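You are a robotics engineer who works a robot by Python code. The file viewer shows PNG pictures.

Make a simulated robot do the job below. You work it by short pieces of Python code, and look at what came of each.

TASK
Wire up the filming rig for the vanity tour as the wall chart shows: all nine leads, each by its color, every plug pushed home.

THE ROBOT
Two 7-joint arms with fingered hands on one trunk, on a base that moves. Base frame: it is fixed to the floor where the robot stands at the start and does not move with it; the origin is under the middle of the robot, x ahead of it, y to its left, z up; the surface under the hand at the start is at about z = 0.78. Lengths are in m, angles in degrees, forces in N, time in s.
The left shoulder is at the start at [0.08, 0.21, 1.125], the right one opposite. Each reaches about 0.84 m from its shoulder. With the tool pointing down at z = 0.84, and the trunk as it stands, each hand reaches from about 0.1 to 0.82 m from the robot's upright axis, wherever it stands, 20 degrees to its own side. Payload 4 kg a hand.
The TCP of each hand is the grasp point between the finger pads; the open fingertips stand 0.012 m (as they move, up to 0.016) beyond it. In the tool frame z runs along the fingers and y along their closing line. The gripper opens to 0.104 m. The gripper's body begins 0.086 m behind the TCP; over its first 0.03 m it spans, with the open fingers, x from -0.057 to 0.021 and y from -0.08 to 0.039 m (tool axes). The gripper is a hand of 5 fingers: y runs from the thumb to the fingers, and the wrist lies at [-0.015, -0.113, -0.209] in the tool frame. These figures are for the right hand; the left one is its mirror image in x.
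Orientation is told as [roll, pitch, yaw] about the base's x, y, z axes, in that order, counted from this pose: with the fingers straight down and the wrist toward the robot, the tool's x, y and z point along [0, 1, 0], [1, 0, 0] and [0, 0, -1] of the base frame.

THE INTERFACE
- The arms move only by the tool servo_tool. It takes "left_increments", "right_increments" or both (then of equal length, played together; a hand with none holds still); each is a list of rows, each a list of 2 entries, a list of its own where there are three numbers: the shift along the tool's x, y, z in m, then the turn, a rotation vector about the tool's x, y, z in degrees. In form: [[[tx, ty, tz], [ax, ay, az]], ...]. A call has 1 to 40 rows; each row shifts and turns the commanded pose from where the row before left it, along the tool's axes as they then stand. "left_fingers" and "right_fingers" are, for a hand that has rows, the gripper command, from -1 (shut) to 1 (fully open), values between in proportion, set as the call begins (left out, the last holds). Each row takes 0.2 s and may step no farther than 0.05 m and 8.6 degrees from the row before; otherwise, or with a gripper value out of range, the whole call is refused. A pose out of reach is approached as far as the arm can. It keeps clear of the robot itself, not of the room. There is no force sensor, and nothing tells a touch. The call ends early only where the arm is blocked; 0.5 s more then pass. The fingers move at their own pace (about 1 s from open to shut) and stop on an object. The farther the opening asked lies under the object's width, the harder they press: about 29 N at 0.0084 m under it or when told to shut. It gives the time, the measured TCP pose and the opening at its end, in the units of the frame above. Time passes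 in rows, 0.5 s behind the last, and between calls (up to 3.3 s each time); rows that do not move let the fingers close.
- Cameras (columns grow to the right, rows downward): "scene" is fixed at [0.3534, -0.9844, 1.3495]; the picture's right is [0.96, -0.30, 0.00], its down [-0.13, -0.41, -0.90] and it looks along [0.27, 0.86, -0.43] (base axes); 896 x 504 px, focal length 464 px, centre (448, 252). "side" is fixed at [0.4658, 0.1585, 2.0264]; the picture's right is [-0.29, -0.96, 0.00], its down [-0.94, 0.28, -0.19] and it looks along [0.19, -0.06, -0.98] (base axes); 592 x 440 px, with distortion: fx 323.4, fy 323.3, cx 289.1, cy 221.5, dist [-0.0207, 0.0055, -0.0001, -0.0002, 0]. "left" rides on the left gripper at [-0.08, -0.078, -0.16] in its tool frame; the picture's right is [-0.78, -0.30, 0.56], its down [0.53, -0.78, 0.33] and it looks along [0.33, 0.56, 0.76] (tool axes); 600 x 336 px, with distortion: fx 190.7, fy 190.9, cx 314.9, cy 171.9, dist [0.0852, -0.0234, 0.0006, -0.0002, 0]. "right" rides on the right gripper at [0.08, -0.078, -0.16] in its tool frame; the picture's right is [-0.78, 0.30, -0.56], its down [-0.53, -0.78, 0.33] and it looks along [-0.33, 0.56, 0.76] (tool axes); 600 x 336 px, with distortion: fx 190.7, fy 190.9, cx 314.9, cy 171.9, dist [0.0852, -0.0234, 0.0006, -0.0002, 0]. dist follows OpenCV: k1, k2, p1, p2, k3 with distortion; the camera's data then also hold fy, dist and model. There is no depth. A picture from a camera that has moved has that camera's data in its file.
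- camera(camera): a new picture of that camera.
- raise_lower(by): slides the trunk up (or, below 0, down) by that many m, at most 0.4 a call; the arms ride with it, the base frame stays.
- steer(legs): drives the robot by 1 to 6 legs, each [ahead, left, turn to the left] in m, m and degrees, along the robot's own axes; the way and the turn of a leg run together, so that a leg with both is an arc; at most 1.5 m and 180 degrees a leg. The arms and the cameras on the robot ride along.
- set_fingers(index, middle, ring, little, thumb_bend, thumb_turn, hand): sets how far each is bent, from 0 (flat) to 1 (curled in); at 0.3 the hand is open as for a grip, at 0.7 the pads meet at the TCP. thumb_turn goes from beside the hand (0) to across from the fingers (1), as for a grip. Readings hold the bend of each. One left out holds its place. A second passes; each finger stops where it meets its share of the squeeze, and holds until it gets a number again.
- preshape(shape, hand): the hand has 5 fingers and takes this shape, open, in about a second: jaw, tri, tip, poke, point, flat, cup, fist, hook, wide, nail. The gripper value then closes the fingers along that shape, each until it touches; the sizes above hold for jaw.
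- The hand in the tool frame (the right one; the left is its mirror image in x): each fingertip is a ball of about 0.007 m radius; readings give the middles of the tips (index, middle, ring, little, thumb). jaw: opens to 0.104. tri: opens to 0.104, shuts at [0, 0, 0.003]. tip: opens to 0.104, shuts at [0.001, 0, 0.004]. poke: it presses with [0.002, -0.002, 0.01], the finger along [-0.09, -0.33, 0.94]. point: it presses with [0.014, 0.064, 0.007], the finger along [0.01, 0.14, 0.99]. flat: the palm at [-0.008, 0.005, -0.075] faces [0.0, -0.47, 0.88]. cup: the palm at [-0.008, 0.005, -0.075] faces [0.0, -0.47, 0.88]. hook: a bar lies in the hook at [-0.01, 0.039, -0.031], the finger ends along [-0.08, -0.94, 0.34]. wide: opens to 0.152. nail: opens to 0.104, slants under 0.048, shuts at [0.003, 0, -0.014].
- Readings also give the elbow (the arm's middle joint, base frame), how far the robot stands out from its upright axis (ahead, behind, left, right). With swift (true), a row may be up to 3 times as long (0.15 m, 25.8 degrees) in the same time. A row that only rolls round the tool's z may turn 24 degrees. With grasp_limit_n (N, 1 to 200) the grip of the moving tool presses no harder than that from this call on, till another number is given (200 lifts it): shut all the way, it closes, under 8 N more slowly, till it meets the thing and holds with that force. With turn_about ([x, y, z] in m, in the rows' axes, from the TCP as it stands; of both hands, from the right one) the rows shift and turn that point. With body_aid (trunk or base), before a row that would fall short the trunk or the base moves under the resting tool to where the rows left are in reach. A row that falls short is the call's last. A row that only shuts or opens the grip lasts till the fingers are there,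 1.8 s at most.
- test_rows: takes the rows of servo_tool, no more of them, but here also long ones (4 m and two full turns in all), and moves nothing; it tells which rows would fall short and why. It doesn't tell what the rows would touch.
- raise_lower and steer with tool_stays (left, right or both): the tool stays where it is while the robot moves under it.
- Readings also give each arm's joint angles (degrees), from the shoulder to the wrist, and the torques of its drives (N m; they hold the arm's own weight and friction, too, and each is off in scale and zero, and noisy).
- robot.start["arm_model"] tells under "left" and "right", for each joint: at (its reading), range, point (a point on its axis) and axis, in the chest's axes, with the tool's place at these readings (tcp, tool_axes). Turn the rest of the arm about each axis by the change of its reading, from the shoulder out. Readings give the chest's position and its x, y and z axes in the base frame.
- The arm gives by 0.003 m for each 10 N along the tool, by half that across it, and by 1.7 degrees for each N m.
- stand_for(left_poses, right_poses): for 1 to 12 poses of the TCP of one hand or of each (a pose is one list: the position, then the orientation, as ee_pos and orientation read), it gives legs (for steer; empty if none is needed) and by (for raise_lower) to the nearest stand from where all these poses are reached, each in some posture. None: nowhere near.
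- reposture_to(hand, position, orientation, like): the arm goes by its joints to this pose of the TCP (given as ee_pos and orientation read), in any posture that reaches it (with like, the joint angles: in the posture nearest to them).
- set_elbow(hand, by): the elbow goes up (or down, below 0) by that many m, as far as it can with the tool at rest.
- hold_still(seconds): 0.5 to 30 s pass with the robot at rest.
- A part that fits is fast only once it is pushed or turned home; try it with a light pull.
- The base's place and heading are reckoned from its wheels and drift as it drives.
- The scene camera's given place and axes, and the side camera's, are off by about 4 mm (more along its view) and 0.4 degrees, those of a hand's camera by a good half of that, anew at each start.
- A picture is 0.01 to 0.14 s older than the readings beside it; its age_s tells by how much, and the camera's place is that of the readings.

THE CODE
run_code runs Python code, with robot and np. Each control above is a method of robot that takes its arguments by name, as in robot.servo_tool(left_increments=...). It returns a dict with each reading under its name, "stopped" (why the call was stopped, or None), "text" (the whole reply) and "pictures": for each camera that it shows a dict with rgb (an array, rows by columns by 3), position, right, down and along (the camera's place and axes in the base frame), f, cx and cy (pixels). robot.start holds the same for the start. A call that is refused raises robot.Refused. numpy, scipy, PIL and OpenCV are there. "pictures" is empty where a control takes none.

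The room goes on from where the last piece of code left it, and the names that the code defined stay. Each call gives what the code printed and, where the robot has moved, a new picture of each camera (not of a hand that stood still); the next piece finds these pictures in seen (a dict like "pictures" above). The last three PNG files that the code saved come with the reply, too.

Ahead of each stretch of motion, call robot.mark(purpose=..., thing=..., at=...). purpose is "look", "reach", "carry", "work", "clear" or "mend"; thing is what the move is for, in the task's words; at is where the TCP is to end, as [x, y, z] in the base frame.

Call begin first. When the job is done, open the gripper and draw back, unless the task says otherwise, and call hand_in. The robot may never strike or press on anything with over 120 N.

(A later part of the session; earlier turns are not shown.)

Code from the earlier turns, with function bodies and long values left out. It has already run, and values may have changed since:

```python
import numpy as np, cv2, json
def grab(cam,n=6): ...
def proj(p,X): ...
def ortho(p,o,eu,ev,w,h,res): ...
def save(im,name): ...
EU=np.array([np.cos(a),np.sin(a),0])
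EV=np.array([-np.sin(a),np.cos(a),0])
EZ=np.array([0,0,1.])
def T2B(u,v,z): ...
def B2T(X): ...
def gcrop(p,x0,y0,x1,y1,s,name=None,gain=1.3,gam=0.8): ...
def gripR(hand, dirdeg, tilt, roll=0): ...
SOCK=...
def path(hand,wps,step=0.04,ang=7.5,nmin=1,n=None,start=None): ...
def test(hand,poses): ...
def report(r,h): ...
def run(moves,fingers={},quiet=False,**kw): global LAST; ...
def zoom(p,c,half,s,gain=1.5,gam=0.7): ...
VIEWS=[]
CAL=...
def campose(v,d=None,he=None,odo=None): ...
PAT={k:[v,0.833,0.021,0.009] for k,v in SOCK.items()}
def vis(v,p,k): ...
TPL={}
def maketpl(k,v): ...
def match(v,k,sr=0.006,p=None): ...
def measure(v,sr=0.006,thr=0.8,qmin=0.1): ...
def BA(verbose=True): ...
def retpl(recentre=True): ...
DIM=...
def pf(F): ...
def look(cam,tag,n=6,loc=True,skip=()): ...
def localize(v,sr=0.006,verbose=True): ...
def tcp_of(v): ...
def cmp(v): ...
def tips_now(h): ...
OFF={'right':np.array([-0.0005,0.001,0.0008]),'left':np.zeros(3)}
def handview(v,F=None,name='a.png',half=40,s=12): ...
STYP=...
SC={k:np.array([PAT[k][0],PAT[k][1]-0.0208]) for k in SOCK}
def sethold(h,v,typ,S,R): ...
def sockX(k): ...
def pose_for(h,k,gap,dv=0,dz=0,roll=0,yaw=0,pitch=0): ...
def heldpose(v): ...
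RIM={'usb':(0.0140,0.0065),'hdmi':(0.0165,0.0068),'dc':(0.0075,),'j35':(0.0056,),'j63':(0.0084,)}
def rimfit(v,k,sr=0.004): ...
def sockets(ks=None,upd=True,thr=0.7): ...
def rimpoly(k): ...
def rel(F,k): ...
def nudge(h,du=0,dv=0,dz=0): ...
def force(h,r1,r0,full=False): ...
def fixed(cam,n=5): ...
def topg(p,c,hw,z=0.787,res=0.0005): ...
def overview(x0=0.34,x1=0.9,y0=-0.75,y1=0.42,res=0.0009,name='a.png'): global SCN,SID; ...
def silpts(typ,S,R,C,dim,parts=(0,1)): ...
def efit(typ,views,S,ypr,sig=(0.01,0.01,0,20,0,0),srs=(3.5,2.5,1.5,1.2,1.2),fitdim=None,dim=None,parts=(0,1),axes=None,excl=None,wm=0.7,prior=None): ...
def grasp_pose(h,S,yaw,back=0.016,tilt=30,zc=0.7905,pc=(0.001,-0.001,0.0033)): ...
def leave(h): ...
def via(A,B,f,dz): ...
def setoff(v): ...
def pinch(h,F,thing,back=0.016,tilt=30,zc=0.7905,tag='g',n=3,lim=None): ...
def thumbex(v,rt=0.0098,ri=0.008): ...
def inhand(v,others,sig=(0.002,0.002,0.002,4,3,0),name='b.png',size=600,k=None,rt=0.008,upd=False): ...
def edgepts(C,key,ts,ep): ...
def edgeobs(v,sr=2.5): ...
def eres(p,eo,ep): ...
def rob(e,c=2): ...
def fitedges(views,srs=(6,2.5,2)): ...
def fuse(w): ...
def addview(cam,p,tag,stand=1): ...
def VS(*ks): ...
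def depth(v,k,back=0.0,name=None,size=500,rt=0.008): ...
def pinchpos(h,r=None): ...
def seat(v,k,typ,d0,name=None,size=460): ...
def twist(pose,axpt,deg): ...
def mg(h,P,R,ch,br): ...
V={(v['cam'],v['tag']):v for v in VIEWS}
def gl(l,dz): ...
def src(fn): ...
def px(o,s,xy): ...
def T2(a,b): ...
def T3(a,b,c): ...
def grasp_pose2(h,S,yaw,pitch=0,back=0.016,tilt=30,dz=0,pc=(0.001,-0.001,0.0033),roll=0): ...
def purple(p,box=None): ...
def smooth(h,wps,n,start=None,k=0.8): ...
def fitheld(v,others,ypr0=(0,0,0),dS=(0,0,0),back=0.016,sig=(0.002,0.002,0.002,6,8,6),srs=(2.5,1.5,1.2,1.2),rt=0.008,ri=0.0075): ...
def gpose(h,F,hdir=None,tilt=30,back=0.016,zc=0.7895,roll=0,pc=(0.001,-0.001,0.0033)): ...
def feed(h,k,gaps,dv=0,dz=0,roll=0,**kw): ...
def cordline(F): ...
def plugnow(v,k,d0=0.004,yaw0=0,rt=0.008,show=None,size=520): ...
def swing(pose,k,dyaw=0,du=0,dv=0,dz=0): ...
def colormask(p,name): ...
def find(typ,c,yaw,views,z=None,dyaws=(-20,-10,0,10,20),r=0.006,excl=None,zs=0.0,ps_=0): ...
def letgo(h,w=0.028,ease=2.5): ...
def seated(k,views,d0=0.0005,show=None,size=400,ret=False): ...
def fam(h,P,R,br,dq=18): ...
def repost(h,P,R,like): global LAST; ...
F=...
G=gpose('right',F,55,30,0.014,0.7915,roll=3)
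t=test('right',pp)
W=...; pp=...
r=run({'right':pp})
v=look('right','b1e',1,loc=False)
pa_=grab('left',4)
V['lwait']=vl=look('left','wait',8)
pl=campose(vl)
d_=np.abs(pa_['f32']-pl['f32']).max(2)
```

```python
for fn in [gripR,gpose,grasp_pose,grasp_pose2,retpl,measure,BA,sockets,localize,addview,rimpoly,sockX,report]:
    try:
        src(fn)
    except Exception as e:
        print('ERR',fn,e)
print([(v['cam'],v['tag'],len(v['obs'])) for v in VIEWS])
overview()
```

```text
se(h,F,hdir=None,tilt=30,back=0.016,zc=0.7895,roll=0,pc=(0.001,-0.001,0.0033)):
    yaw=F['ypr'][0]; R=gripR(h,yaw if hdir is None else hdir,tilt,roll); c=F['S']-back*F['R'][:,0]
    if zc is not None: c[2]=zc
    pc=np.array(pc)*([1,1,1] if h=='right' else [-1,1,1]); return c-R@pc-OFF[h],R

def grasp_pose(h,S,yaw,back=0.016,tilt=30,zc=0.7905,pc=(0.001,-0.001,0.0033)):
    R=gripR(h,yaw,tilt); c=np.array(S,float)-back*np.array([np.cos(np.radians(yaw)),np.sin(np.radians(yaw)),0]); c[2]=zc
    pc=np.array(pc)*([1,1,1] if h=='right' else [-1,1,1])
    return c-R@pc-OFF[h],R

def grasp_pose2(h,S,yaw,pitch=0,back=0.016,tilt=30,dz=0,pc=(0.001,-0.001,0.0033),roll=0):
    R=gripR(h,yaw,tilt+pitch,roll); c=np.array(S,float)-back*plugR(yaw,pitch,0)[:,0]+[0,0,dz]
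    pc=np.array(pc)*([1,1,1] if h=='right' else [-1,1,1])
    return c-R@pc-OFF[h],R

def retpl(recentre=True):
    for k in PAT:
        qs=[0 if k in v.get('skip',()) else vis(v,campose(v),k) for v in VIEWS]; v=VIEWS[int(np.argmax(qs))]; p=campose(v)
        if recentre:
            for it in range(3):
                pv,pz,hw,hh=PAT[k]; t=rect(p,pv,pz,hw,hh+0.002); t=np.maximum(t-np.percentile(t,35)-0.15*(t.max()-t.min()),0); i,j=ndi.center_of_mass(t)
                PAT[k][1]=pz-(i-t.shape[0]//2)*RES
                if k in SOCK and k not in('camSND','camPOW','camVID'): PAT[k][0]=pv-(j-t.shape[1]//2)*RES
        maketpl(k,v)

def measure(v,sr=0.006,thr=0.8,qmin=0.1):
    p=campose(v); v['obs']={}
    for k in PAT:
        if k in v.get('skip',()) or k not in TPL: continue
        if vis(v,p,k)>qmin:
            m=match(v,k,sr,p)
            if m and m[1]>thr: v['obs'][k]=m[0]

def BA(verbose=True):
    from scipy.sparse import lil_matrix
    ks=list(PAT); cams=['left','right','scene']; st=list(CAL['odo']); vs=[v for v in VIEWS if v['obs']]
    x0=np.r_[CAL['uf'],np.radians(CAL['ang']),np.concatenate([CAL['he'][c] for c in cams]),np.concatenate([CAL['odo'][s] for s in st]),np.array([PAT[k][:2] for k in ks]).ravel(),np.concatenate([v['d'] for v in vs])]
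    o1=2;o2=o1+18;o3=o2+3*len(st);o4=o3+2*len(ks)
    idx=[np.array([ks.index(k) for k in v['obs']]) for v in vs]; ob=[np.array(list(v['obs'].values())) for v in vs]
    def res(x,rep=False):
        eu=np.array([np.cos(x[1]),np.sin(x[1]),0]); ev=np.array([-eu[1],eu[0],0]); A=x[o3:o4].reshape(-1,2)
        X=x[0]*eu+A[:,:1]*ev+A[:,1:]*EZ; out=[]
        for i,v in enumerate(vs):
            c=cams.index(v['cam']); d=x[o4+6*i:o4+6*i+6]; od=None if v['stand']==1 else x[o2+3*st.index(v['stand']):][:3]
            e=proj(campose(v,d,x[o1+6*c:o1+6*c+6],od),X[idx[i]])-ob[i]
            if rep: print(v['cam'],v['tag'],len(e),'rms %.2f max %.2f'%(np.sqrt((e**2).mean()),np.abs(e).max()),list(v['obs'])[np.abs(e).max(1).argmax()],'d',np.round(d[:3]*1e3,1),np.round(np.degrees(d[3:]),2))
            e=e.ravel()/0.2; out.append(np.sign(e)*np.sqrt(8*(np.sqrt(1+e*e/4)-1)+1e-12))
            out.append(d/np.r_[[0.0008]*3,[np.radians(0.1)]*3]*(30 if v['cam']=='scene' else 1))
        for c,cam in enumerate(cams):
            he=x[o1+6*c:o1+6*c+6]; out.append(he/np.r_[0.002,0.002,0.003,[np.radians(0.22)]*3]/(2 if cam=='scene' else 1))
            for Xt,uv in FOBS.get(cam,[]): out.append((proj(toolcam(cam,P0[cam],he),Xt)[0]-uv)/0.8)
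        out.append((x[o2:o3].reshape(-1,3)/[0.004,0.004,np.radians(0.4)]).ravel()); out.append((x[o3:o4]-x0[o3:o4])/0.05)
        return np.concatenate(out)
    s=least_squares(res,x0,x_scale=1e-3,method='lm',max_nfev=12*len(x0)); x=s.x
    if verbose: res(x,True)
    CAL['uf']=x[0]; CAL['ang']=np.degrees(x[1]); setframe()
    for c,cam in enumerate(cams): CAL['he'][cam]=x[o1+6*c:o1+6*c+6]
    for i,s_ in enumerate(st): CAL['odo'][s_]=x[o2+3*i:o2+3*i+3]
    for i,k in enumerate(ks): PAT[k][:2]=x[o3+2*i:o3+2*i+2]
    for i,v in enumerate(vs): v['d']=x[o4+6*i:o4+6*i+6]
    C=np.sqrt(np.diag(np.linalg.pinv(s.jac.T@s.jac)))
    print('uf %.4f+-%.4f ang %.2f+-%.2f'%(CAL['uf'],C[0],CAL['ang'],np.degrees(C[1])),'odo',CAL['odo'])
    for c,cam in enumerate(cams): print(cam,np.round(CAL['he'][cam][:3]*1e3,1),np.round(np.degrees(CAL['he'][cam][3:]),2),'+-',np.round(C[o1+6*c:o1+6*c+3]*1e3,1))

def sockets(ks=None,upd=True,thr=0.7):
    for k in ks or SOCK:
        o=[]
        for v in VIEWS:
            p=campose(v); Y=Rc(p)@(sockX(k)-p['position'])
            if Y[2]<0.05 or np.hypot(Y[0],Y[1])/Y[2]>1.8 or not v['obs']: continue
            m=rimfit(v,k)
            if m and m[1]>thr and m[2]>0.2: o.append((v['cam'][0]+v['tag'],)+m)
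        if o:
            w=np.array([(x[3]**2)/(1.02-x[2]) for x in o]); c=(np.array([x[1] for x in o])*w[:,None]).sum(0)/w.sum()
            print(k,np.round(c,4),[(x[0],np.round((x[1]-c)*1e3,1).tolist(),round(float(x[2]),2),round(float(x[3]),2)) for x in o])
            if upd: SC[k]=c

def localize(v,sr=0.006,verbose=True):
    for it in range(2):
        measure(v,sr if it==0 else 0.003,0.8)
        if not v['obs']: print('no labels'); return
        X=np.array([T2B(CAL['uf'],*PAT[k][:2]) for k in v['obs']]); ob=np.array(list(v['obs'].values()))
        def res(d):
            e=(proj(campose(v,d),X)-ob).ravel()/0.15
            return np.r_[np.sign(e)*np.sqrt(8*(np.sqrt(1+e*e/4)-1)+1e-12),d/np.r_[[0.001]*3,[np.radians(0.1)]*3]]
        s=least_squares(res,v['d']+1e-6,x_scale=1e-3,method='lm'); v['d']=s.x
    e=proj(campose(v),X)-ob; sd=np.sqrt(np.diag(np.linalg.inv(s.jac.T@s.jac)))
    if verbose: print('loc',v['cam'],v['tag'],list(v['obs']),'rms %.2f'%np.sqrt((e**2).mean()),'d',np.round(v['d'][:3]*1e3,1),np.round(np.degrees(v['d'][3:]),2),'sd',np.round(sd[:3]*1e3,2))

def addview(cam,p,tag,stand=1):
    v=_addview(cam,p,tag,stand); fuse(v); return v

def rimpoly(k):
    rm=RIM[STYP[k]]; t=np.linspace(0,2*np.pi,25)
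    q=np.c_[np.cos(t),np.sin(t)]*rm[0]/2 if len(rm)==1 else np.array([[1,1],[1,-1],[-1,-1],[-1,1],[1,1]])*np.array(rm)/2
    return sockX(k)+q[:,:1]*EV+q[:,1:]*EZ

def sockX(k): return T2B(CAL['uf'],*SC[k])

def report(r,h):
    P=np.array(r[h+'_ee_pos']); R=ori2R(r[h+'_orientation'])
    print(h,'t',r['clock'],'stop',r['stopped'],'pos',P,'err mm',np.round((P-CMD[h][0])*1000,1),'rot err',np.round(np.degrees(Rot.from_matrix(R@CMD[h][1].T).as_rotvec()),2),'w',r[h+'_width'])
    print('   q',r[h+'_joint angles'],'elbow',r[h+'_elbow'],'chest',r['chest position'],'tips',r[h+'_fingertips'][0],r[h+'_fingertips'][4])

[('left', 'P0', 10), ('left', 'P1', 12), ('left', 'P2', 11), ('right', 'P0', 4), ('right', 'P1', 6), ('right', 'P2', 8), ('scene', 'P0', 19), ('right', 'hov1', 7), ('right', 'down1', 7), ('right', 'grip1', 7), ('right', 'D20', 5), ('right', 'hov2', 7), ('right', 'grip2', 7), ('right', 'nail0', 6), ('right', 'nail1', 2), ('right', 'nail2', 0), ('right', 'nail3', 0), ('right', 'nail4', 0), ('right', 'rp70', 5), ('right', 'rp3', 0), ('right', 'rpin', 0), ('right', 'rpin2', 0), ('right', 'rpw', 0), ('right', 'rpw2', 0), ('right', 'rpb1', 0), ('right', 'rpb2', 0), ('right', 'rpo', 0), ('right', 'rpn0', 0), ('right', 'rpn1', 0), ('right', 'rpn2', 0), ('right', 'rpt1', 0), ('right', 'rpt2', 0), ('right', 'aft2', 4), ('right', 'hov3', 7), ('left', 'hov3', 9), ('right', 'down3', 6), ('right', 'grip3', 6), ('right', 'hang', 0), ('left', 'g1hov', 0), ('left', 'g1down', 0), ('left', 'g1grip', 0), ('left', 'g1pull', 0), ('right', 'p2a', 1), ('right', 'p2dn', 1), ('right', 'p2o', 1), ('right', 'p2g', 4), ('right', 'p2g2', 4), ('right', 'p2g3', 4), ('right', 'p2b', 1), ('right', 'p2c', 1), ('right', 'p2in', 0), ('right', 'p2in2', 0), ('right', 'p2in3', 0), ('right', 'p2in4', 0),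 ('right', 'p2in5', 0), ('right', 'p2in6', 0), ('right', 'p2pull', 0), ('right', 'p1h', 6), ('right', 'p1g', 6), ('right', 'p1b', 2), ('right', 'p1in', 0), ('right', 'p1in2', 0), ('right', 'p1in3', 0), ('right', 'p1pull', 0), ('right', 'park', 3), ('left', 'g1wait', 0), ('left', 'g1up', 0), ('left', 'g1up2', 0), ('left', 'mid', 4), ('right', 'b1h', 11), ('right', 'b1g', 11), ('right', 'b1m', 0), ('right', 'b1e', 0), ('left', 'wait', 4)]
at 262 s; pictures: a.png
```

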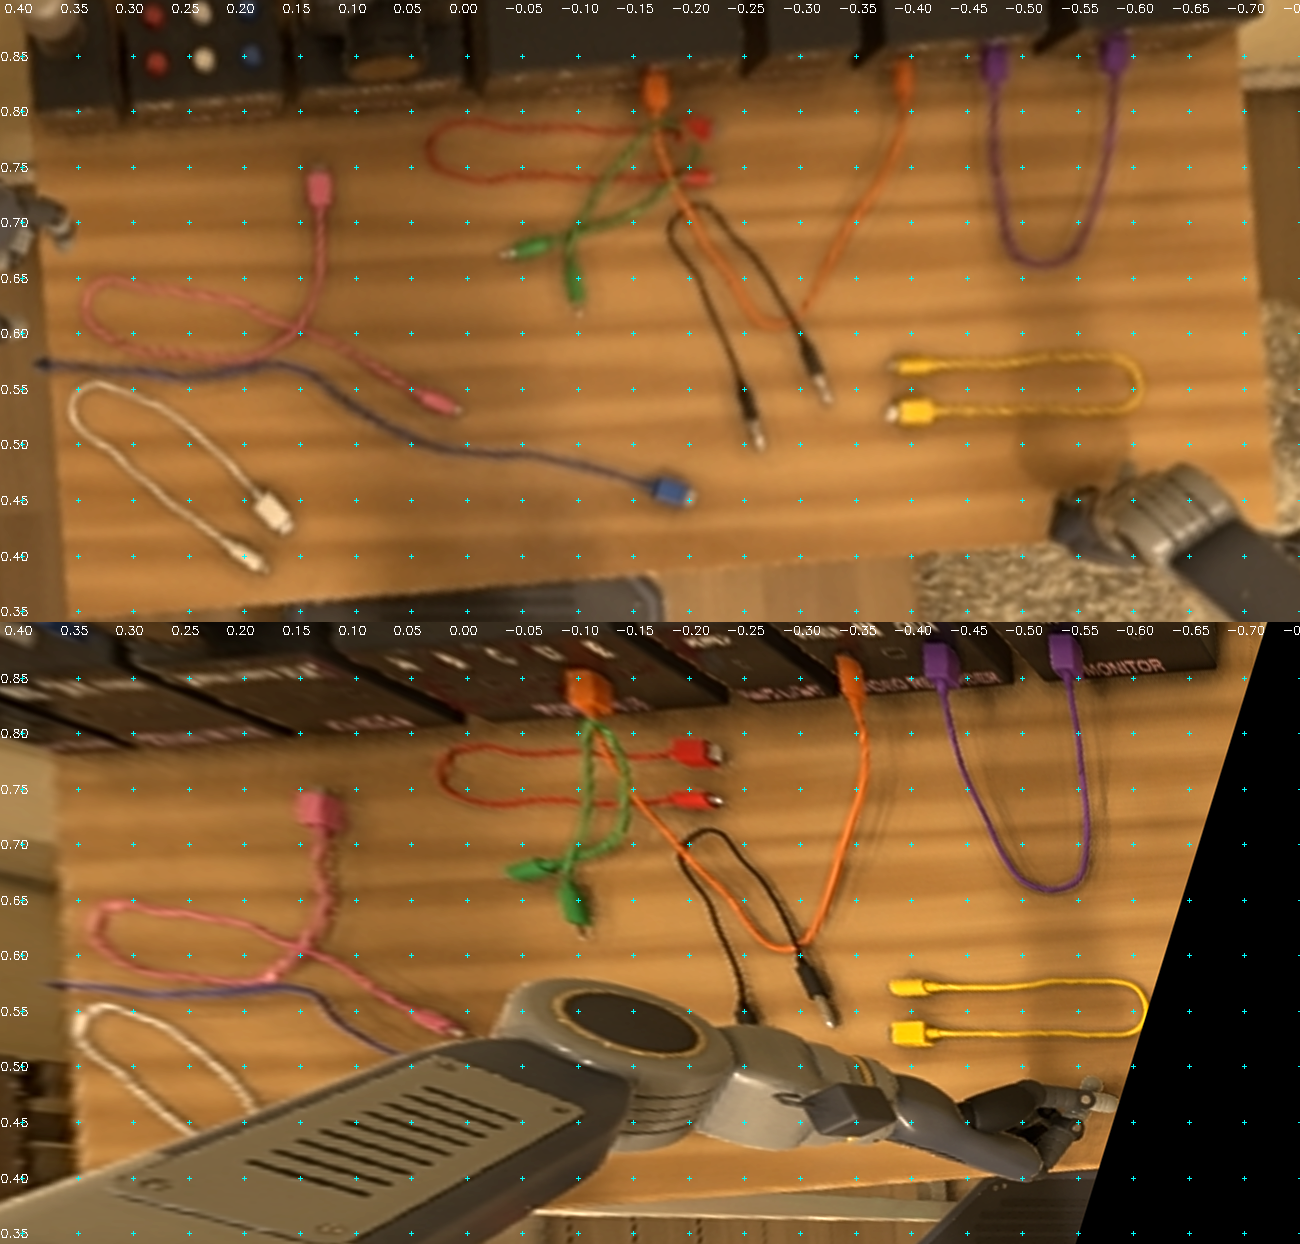

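```python
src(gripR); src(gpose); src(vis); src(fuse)
print(CAL); print(OFF); print({k:np.round(np.array(v)*1e3,1).tolist() for k,v in DIM.items()}); print(RIM); print(STYP)
for k in PAT:
    qs=[0 if k in v.get('skip',()) else vis(v,campose(v),k) for v in VIEWS]; i=int(np.argmax(qs))
    print(k,np.round(PAT[k],4),VIEWS[i]['cam'],VIEWS[i]['tag'],round(float(qs[i]),2), 'tpl',TPL[k].keys() if isinstance(TPL.get(k),dict) else type(TPL.get(k)))
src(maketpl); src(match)
```

```text
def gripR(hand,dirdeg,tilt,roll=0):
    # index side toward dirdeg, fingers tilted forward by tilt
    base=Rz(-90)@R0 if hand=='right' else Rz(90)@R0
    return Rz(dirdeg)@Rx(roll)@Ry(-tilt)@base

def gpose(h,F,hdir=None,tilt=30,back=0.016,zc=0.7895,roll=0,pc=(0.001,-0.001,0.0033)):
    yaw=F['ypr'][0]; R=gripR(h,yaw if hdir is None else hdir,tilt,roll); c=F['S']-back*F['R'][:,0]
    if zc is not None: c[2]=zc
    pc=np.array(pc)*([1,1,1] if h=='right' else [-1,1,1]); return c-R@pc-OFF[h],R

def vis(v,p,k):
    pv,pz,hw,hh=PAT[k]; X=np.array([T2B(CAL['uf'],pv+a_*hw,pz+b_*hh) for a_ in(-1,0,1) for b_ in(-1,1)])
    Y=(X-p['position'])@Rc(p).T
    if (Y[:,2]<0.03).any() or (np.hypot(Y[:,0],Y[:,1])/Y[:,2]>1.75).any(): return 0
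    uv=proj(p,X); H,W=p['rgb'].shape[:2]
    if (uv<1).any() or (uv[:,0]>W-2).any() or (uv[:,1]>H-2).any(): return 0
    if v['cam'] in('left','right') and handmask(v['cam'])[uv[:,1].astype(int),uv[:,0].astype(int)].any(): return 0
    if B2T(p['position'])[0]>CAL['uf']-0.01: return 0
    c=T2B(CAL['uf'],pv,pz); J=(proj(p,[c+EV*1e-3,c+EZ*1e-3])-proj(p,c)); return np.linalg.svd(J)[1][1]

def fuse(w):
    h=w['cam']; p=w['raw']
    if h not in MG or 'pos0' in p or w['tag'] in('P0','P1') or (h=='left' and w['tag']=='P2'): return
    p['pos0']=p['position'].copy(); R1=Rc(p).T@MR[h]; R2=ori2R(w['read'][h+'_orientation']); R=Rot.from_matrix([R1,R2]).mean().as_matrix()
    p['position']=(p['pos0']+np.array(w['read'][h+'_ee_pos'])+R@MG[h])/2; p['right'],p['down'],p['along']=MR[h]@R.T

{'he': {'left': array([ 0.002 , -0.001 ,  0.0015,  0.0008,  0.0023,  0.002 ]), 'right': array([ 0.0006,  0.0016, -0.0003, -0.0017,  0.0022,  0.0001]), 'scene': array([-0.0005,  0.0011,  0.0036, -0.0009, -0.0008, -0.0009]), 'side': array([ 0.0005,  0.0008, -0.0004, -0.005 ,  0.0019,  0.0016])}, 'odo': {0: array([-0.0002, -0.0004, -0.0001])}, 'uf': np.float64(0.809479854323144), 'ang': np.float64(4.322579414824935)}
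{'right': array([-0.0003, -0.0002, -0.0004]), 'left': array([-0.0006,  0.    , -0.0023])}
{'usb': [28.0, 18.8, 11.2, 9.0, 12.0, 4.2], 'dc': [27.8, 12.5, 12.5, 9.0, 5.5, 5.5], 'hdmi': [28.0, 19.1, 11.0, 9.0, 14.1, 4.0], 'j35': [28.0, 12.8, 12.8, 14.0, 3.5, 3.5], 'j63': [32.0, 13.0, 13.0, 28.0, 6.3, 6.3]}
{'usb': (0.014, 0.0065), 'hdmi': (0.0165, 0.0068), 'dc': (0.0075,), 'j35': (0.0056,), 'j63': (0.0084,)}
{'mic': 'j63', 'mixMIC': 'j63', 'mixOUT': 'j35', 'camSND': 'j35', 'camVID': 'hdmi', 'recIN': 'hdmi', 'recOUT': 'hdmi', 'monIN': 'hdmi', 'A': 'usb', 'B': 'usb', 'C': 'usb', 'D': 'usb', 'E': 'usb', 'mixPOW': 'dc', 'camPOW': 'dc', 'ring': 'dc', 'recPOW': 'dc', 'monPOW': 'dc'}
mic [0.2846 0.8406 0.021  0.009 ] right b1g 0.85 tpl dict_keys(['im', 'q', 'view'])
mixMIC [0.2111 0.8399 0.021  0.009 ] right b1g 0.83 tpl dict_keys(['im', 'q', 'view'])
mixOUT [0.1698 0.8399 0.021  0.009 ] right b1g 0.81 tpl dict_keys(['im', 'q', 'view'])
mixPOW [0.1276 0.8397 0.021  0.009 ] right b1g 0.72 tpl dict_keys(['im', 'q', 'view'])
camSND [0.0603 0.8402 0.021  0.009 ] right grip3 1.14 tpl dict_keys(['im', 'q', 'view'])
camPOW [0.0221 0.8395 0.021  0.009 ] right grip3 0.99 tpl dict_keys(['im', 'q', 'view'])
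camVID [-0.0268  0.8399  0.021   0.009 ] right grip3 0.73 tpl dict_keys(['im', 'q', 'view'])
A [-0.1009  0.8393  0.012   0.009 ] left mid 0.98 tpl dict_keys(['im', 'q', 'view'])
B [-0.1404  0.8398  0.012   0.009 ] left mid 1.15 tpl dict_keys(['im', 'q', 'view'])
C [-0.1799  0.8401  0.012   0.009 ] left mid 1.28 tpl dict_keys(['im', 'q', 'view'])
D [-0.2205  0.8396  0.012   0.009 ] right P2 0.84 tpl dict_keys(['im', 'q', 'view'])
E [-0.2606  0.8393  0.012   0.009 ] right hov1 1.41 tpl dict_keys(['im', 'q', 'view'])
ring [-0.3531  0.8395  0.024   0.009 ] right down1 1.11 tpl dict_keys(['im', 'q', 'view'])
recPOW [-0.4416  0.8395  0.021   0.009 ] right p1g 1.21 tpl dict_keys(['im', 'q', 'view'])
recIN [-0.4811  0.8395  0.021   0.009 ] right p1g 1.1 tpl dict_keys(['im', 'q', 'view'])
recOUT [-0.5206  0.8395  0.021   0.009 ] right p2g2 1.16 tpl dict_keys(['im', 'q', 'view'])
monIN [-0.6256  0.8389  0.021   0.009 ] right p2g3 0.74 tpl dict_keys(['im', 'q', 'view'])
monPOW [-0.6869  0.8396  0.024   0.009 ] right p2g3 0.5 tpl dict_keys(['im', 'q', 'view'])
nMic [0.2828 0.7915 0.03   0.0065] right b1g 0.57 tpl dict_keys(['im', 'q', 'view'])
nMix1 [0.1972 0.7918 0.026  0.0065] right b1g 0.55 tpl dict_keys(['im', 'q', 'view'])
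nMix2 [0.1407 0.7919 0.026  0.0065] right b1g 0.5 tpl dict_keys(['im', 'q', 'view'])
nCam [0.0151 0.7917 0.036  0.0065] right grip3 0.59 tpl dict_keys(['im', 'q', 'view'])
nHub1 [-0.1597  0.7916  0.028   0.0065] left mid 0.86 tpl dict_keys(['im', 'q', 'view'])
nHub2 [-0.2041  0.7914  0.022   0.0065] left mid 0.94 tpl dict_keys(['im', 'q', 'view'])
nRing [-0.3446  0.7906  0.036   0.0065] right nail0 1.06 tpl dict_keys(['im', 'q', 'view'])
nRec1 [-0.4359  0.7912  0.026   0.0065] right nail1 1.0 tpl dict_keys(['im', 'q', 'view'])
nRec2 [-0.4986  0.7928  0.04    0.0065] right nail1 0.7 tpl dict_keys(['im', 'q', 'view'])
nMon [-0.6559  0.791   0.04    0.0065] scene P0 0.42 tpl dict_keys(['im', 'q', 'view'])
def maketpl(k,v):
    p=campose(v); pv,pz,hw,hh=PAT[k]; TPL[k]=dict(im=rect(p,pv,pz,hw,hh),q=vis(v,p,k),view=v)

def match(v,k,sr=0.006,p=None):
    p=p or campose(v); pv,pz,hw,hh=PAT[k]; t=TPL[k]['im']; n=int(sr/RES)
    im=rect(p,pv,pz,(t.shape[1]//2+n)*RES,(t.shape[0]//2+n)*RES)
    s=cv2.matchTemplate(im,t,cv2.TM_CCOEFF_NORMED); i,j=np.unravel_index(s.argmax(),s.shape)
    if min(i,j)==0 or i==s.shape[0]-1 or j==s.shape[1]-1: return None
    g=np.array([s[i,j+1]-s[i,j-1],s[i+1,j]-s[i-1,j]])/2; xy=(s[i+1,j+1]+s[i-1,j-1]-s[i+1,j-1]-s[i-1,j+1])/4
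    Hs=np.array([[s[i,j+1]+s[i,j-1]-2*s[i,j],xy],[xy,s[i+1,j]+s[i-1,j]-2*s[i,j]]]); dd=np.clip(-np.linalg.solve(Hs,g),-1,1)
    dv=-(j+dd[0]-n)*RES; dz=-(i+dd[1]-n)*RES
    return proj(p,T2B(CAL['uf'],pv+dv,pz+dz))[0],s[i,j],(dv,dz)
at 262 s; pictures: none, as the robot has not moved
```

```python
VV={(v['cam'],v['tag']):v for v in VIEWS}
ims=[]
for key in [('right','b1h'),('right','b1g'),('right','hov3'),('right','grip3'),('left','mid'),('left','hov3'),('left','P2'),('left','wait')]:
    v=VV[key]; p=campose(v)
    im=ortho(p,T2B(CAL['uf'],0.33,0.86),-EV,-EZ,int(0.56/0.0004),int(0.08/0.0004),0.0004)
    im=(255*np.clip(im/255.*2.0,0,1)**0.8).astype(np.uint8).copy()
    for k in SOCK:
        c=((0.33-SC[k][0])/0.0004,(0.86-SC[k][1])/0.0004)
        cv2.drawMarker(im,(int(round(c[0])),int(round(c[1]))+25),(0,255,255),0,7,1)
    cv2.putText(im,str(key),(5,15),0,0.5,(255,255,0),1)
    ims.append(im)
save(np.vstack(ims),'a.png')
print({k:TPL[k]['view']['tag'] for k in TPL})
```

```text
{'mic': 'P0', 'mixMIC': 'P0', 'mixOUT': 'P0', 'mixPOW': 'P0', 'camSND': 'P0', 'camPOW': 'P0', 'camVID': 'P1', 'A': 'P1', 'B': 'D20', 'C': 'D20', 'D': 'P2', 'E': 'hov1', 'ring': 'down1', 'recPOW': 'grip2', 'recIN': 'grip2', 'recOUT': 'grip2', 'monIN': 'P0', 'monPOW': 'P0', 'nMic': 'P0', 'nMix1': 'P0', 'nMix2': 'P0', 'nCam': 'P0', 'nHub1': 'D20', 'nHub2': 'P2', 'nRing': 'nail0', 'nRec1': 'nail1', 'nRec2': 'nail4', 'nMon': 'P0'}
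at 262 s; pictures: a.png
```

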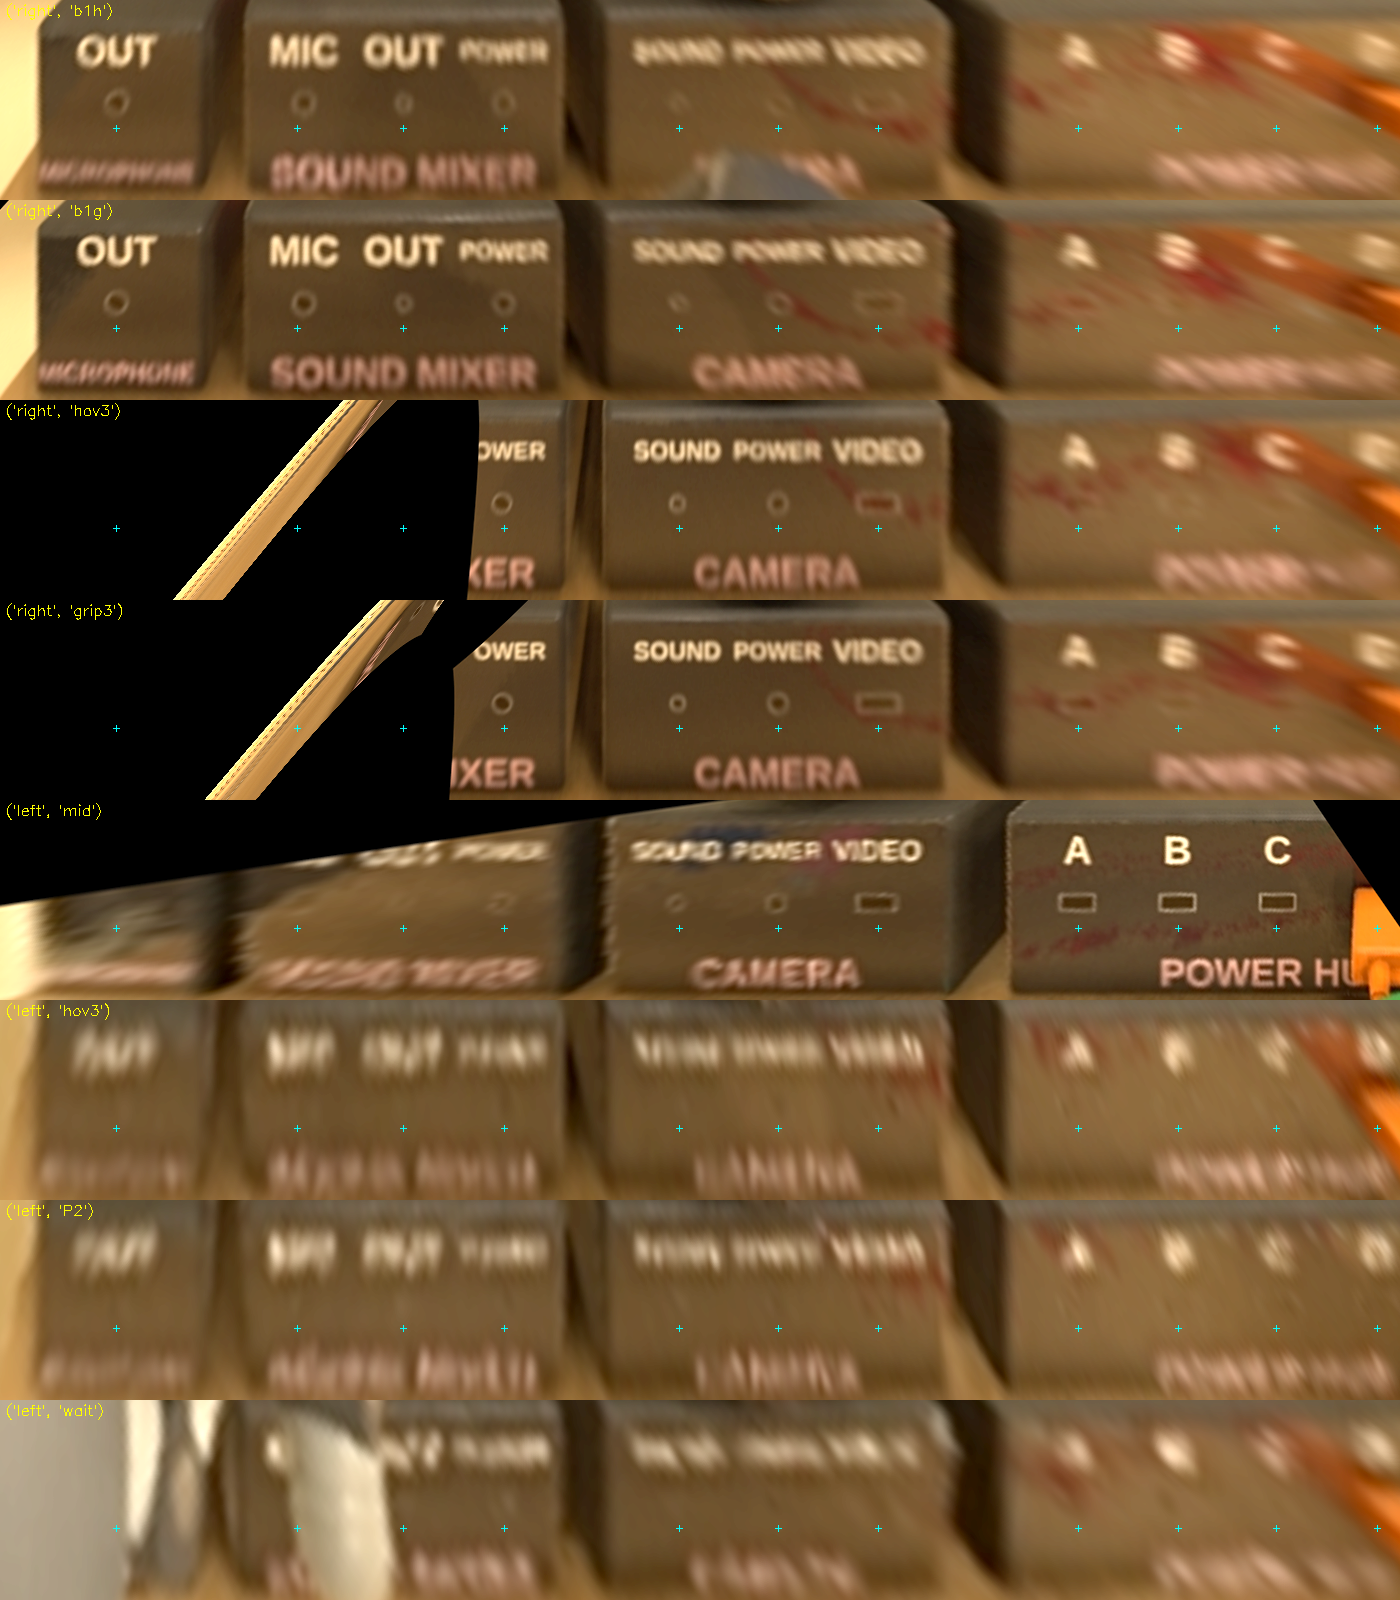

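```python
import copy,time
BACKUP=dict(CAL=copy.deepcopy(CAL),PAT=copy.deepcopy(PAT),SC=copy.deepcopy(SC),TPL=dict(TPL))
ALLV=list(VIEWS)
keep=[('left','P0'),('left','P1'),('left','P2'),('right','P0'),('right','P1'),('right','P2'),('scene','P0'),('right','hov1'),('right','down1'),('right','D20'),('right','hov2'),('right','grip2'),('right','nail0'),('right','hov3'),('right','grip3'),('right','p2g'),('right','p1h'),('right','p1g'),('left','mid'),('right','b1h'),('right','b1g')]
VIEWS[:]=[VV[k] for k in keep]
for k in ['mic','mixMIC','mixOUT','mixPOW','nMic','nMix1','nMix2']: maketpl(k,VV[('right','b1g')])
for k in ['camSND','camPOW','camVID','nCam']: maketpl(k,VV[('right','grip3')])
for k in ['A','B','C','nHub1']: maketpl(k,VV[('left','mid')])
for k in ['recPOW','recIN']: pass
for v in VIEWS: measure(v,0.003,0.8)
t=time.time(); BA(); print(time.time()-t)
SC['mixMIC']=np.array([0.2086,0.8185])
sockets(upd=False)
print({k:np.round(SC[k],4).tolist() for k in SC})
```

```text
left P0 8 rms 0.05 max 0.12 nMix2 d [-0.2  0.1 -0.1] [0.01 0.04 0.01]
left P1 8 rms 0.07 max 0.11 camPOW d [-0.7 -0.   0.1] [-0.02  0.07  0.  ]
left P2 2 rms 0.01 max 0.02 mixPOW d [ 0.2 -0.   0.1] [-0.01 -0.03  0.01]
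right P0 2 rms 0.06 max 0.08 camVID d [ 0.2 -0.2  0.2] [ 0.   -0.04 -0.03]
right P1 3 rms 0.08 max 0.14 nCam d [-0.  -0.6  0.1] [-0.03  0.01 -0.02]
right P2 8 rms 0.03 max 0.07 recOUT d [0.3 0.3 0.6] [ 0.04 -0.05 -0.02]
scene P0 11 rms 0.05 max 0.09 nRec1 d [ 0.  0. -0.] [-0. -0.  0.]
right hov1 7 rms 0.03 max 0.05 recPOW d [-0.1  0.6 -0.4] [0.04 0.02 0.01]
right down1 7 rms 0.03 max 0.06 recOUT d [-0.4 -0.   0. ] [-0.02  0.   -0.04]
right D20 3 rms 0.04 max 0.05 D d [-0.5  0.2 -0.3] [ 0.01  0.02 -0.01]
right hov2 7 rms 0.03 max 0.07 monIN d [-0.2  0.3 -0.2] [-0.03  0.    0.01]
right grip2 7 rms 0.03 max 0.07 monPOW d [ 0.6  0.8 -0.8] [0.1  0.01 0.06]
right nail0 6 rms 0.03 max 0.05 nRing d [ 0.6 -0.   0.4] [-0.05 -0.02  0.09]
right hov3 5 rms 0.06 max 0.12 nCam d [-0.3  0.  -0.5] [-0.03  0.05  0.04]
right grip3 5 rms 0.04 max 0.08 nCam d [0.2 0.3 0.6] [-0.01 -0.01  0.01]
right p2g 4 rms 0.05 max 0.08 nMon d [-0.2  0.   0.8] [ 0.05  0.   -0.07]
right p1h 6 rms 0.02 max 0.04 monPOW d [ 0.1 -0.3 -0.2] [ 0.01  0.01 -0.02]
right p1g 6 rms 0.06 max 0.11 monIN d [-0.3 -0.5  0.3] [-0.03  0.   -0.03]
left mid 9 rms 0.03 max 0.05 camSND d [-0.2  0.2 -0.4] [ 0.04  0.02 -0.03]
right b1h 10 rms 0.05 max 0.11 camVID d [ 0.8 -0.6  0.3] [-0.04 -0.03  0.02]
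right b1g 11 rms 0.03 max 0.07 nCam d [ 0.2 -0.4 -0.5] [-0.03  0.   -0.01]
uf 0.8093+-0.0004 ang 4.35+-0.06 odo {0: array([-0.0012, -0.0011,  0.001 ])}
left [ 1.9 -0.8  1.6] [0.04 0.12 0.1 ] +- [0.5 0.6 0.8]
right [ 0.8  1.5 -0.5] [-0.11  0.11 -0.04] +- [0.3 0.4 0.7]
scene [0.7 2.2 4.9] [-0.02 -0.11 -0.11] +- [2.7 2.6 2.6]
6.7851502895355225
mic [0.2839 0.8184] [('lP0', [-0.2, 0.0], 0.77, 0.23), ('rb1h', [0.0, 0.0], 0.89, 0.53), ('rb1g', [0.0, 0.0], 0.93, 0.7)]
mixMIC [0.2089 0.8182] [('lmid', [1.5, -0.3], 0.72, 0.21), ('rb1h', [0.1, 0.1], 0.9, 0.52), ('rb1g', [-0.1, -0.1], 0.93, 0.68)]
mixOUT [0.1688 0.8181] [('lP0', [-0.2, 0.1], 0.85, 0.24), ('lmid', [1.8, 1.5], 0.73, 0.24), ('rb1h', [-0.0, -0.1], 0.97, 0.5), ('rb1g', [-0.0, 0.1], 0.96, 0.66)]
mixPOW [0.1292 0.8183] [('lP0', [-0.9, 0.3], 0.87, 0.24), ('lP1', [-0.5, -0.5], 0.88, 0.2), ('rhov3', [0.1, -0.1], 0.9, 0.87), ('rgrip3', [0.1, -0.1], 0.91, 1.09), ('rb1h', [-0.3, 0.3], 0.87, 0.47), ('rb1g', [-0.3, 0.1], 0.89, 0.6)]
camSND [0.059  0.8184] [('lP0', [-0.4, 0.6], 0.94, 0.25), ('rhov3', [0.0, -0.2], 0.95, 0.72), ('rgrip3', [0.0, -0.0], 0.94, 0.89), ('lmid', [0.6, -0.0], 0.88, 0.37), ('rb1h', [-0.2, 0.2], 0.92, 0.4), ('rb1g', [-0.2, 0.4], 0.93, 0.48)]
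camPOW [0.0188 0.8183] [('rP0', [0.5, -0.1], 0.85, 0.32), ('rP1', [0.5, -0.1], 0.81, 0.32), ('rhov3', [-0.1, -0.1], 0.92, 0.63), ('rgrip3', [-0.1, 0.1], 0.93, 0.77), ('lmid', [0.9, 0.3], 0.71, 0.45), ('rb1h', [0.1, -0.3], 0.82, 0.36), ('rb1g', [-0.1, 0.1], 0.91, 0.42)]
camVID [-0.0211  0.8185] [('rP0', [0.4, -0.3], 0.79, 0.31), ('rP1', [0.4, -0.5], 0.84, 0.32), ('rhov3', [-0.2, -0.1], 0.87, 0.53), ('rgrip3', [-0.2, 0.1], 0.91, 0.63), ('lmid', [0.6, 0.1], 0.84, 0.55), ('rb1h', [-0.0, 0.5], 0.86, 0.32), ('rb1g', [-0.4, -0.1], 0.79, 0.37)]
A [-0.1007  0.8188] [('lmid', [0.0, 0.0], 0.89, 0.9)]
B [-0.1408  0.819 ] [('rD20', [0.0, -0.4], 0.84, 0.4), ('rhov3', [-1.0, -0.4], 0.76, 0.29), ('lmid', [0.0, 0.0], 0.91, 1.01)]
C [-0.1806  0.819 ] [('lmid', [0.0, 0.0], 0.9, 1.09)]
D [-0.221   0.8182] [('rP2', [0.0, 0.0], 0.85, 0.71)]
E [-0.2612  0.8184] [('rhov1', [0.1, -0.0], 0.82, 1.19), ('rdown1', [-0.1, -0.0], 0.8, 1.41)]
ring [-0.3512  0.8183] [('rP0', [-0.2, -0.5], 0.91, 0.25), ('rP1', [0.2, -0.7], 0.87, 0.24), ('rP2', [-0.0, 0.1], 0.8, 0.52), ('sP0', [-0.2, 0.3], 0.89, 0.27), ('rhov1', [-0.2, 0.1], 0.9, 0.87), ('rdown1', [-0.0, 0.1], 0.93, 1.01), ('rhov2', [-0.0, -0.1], 0.91, 1.44), ('rgrip2', [0.2, -0.1], 0.9, 1.58)]
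recPOW [-0.4414  0.8183] [('rP0', [0.0, 0.3], 0.91, 0.22), ('rP1', [-0.4, 0.3], 0.97, 0.21), ('rP2', [0.0, 0.1], 0.82, 0.35), ('sP0', [0.6, 0.3], 0.8, 0.31), ('rhov1', [-0.2, 0.1], 0.8, 0.5), ('rdown1', [0.0, 0.1], 0.84, 0.57), ('rhov2', [0.0, -0.1], 0.91, 0.95), ('rgrip2', [0.0, 0.1], 0.91, 0.99), ('rnail0', [0.0, -0.3], 0.9, 0.93)]
recIN [-0.4812  0.8182] [('rP2', [-0.1, 0.2], 0.76, 0.3), ('sP0', [0.5, 0.0], 0.83, 0.33), ('rhov1', [-0.3, 0.2], 0.85, 0.41), ('rdown1', [-0.3, 0.2], 0.8, 0.46), ('rhov2', [-0.3, 0.0], 0.84, 0.73), ('rgrip2', [-0.3, 0.0], 0.83, 0.76), ('rnail0', [-0.3, -0.2], 0.85, 0.72), ('rp1h', [0.1, 0.0], 0.92, 0.71), ('rp1g', [0.3, 0.0], 0.9, 0.89)]
recOUT [-0.5212  0.8182] [('rP2', [-1.0, 0.0], 0.78, 0.26), ('sP0', [0.6, 0.0], 0.85, 0.35), ('rhov1', [-0.4, 0.2], 0.79, 0.34), ('rdown1', [-0.4, 0.0], 0.82, 0.37), ('rhov2', [-0.4, 0.0], 0.86, 0.58), ('rgrip2', [-0.2, 0.0], 0.85, 0.59), ('rnail0', [-0.4, -0.2], 0.87, 0.56), ('rp2g', [0.4, 0.0], 0.89, 0.9), ('rp1h', [-0.0, 0.0], 0.92, 0.63), ('rp1g', [-0.0, 0.0], 0.92, 0.79)]
monIN [-0.626   0.8182] [('sP0', [0.5, 0.2], 0.85, 0.42), ('rdown1', [0.3, 0.2], 0.82, 0.24), ('rhov2', [-0.1, 0.2], 0.86, 0.34), ('rgrip2', [-0.7, 0.2], 0.82, 0.35), ('rp2g', [-0.1, -0.2], 0.92, 0.6)]
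monPOW [-0.6855  0.8181] [('sP0', [0.3, -0.0], 0.87, 0.47), ('rp2g', [-0.3, -0.0], 0.9, 0.43)]
{'mic': [0.2837, 0.8186], 'mixMIC': [0.2086, 0.8185], 'mixOUT': [0.1686, 0.8186], 'mixPOW': [0.1283, 0.8186], 'camSND': [0.0584, 0.8186], 'camPOW': [0.0189, 0.8186], 'camVID': [-0.0211, 0.8186], 'A': [-0.1013, 0.8186], 'B': [-0.1413, 0.8186], 'C': [-0.1804, 0.8186], 'D': [-0.221, 0.8186], 'E': [-0.2611, 0.8186], 'ring': [-0.3512, 0.8186], 'recPOW': [-0.4414, 0.8186], 'recIN': [-0.4813, 0.8184], 'recOUT': [-0.5212, 0.8184], 'monIN': [-0.6261, 0.8184], 'monPOW': [-0.6862, 0.8183]}
at 262 s; pictures: none, as the robot has not moved
```

```python
sockets(upd=True) if False else None
for k,v_ in dict(mic=0.2839,mixMIC=0.2089,mixOUT=0.1689,mixPOW=0.1290,camSND=0.0589,camPOW=0.0189,camVID=-0.0211,A=-0.1009,B=-0.1409,C=-0.1809,D=-0.2210,E=-0.2611,ring=-0.3512,recPOW=-0.4413,recIN=-0.4812,recOUT=-0.5212,monIN=-0.6260,monPOW=-0.6858).items(): SC[k]=np.array([v_,0.8183])
r0=VV[('right','rp3')]['read']
for t in ['rp70','rp3','rpin','rpin2','rpw','rpw2','rpb1','rpb2','rpo','rpn0','rpn1','rpn2','rpt1','rpt2']:
    v=VV[('right',t)]; rd=v['read']; P=np.array(rd['right_ee_pos']); 
    print(t,'t',rd['clock'],'cmd uvz',np.round(B2T(v['cmd'][0]-sockX('recPOW'))*1e3,1),'read',np.round(B2T(P-sockX('recPOW'))*1e3,1),'w',rd['right_width'],'ori',rd['right_orientation'],end=' ')
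    force('right',rd,r0)
print(r0.keys())
ims=[]
for t in ['rp3','rpin','rpin2','rpw','rpw2','rpb1','rpb2','rpo','rpn0','rpn1','rpn2','rpt2']:
    v=VV[('right',t)]; p=campose(v); im,f,o=zoom(p,proj(p,sockX('recPOW')-0.02*EU)[0],(50,50),4,2.0,0.7); im=im[:400,:400].copy(); cv2.putText(im,t,(5,20),0,0.7,(255,255,0),2); ims.append(im)
save(np.vstack([np.hstack(ims[i:i+4]) for i in (0,4,8)]),'a.png')
```

```text
rp70 t 58.8 cmd uvz [-92.8  -2.8 -12. ] read [-93.1  -3.4 -12. ] w 0.0059 ori [14.1, -0.4, -85.4] hand pushes (u,v,z) N [-2.4  1.   2.5] resid [-0.01 -1.52  0.41 -0.17 -0.02  0.07  0.03]
rp3 t 60.4 cmd uvz [-26.   -3.1 -12.2] read [-25.2  -2.4 -12.3] w 0.0058 ori [14.3, -0.3, -85.1] hand pushes (u,v,z) N [0. 0. 0.] resid [0. 0. 0. 0. 0. 0. 0.]
rpin t 61.7 cmd uvz [-19.   -3.1 -12.2] read [-21.5  -3.4 -13.1] w 0.0052 ori [14.3, -0.3, -85.1] hand pushes (u,v,z) N [4.2 1.6 0.9] resid [ 0.41  0.51  0.27 -0.28  0.06 -0.04 -0.13]
rpin2 t 62.9 cmd uvz [ -9.   -3.  -12.2] read [-16.   -4.4 -12.9] w 0.0055 ori [14.2, -0.3, -85.2] hand pushes (u,v,z) N [14.   1.6 -0.1] resid [ 0.22  0.77 -0.02 -0.13  0.03 -0.05 -0.12]
rpw t 64.5 cmd uvz [ -9.   -3.  -12.2] read [-15.8  -4.  -12.4] w 0.0054 ori [14.1, -0.3, -85.1] hand pushes (u,v,z) N [13.4  0.9 -1.2] resid [-0.35  0.29  0.14 -0.64  0.08  0.01 -0.13]
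rpw2 t 65.9 cmd uvz [ -4.5  -3.  -12.2] read [-13.1  -3.3 -12.6] w 0.0057 ori [14.1, -0.3, -85.2] hand pushes (u,v,z) N [16.7  1.  -0.8] resid [-0.12  0.68  0.11 -0.57  0.03 -0.03 -0.24]
rpb1 t 66.7 cmd uvz [-15.5  -3.  -12.2] read [-15.8  -3.7 -11.5] w 0.0051 ori [14.4, -0.2, -85.0] hand pushes (u,v,z) N [1.4 1.7 1.2] resid [ 0.43  0.56  0.04  0.06  0.03 -0.05 -0.05]
rpb2 t 67.4 cmd uvz [-19.5  -3.  -12.2] read [-17.3  -2.2 -11. ] w 0.0051 ori [14.4, -0.1, -84.8] hand pushes (u,v,z) N [-4.5  0.5  0.9] resid [ 0.32  0.55 -0.02  0.05  0.02 -0.04 -0.05]
rpo t 69.0 cmd uvz [-38.5  -3.  -12.2] read [-38.9  -3.3 -12.2] w 0.0222 ori [14.4, -0.2, -84.8] hand pushes (u,v,z) N [-1.7  1.2  1.8] resid [-0.08 -0.24  0.38 -0.51  0.07  0.02 -0.08]
rpn0 t 70.3 cmd uvz [-37.9  -2.2 -14. ] read [-38.5  -1.8 -12.9] w 0.0025 ori [14.3, -0.1, -84.9] hand pushes (u,v,z) N [-0.7  0.9  1.5] resid [-0.07 -0.3   0.15 -0.16  0.02  0.02 -0.  ]
rpn1 t 71.6 cmd uvz [-27.9  -2.2 -14. ] read [-37.2  -3.1 -14.9] w 0.0 ori [14.0, -0.2, -85.1] hand pushes (u,v,z) N [16.7  2.1  2.4] resid [ 0.39  0.3   0.09  0.05 -0.07 -0.03 -0.13]
rpn2 t 72.4 cmd uvz [-21.9  -1.9 -14. ] read [-36.1  -3.3 -17.4] w 0.0 ori [13.8, -0.1, -85.3] hand pushes (u,v,z) N [26.5  3.3  4.5] resid [ 0.1   0.22  0.43 -0.63 -0.01 -0.01 -0.28]
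rpt1 t 73.8 cmd uvz [-31.4   2.2 -14.6] read [-37.7   0.7 -15.5] w 0.0 ori [14.2, 17.3, -85.2] hand pushes (u,v,z) N [11.7  4.2  3.4] resid [ 1.08 -0.55  0.55 -0.43  0.11 -0.07 -0.16]
rpt2 t 75.2 cmd uvz [-31.4  -7.1 -14.8] read [-36.1  -5.2 -14.5] w 0.0 ori [13.9, -12.1, -85.0] hand pushes (u,v,z) N [11.  -1.4  1.5] resid [ 0.18  0.2  -0.15  0.27 -0.12 -0.02 -0.09]
dict_keys(['stopped', 'text', 'clock', 'left_ee_pos', 'left_orientation', 'left_width', 'left_shape', 'left_bend', 'left_fingertips', 'left_joint angles', 'left_joint torques', 'left_elbow', 'right_ee_pos', 'right_orientation', 'right_width', 'right_shape', 'right_bend', 'right_fingertips', 'right_joint angles', 'right_joint torques', 'right_elbow', "right joints allow a turn about the tool's z of", 'trunk travel left (down, up)', 'robot x, y, heading', 'stands out', 'chest position', 'chest axes'])
at 262 s; pictures: a.png
```

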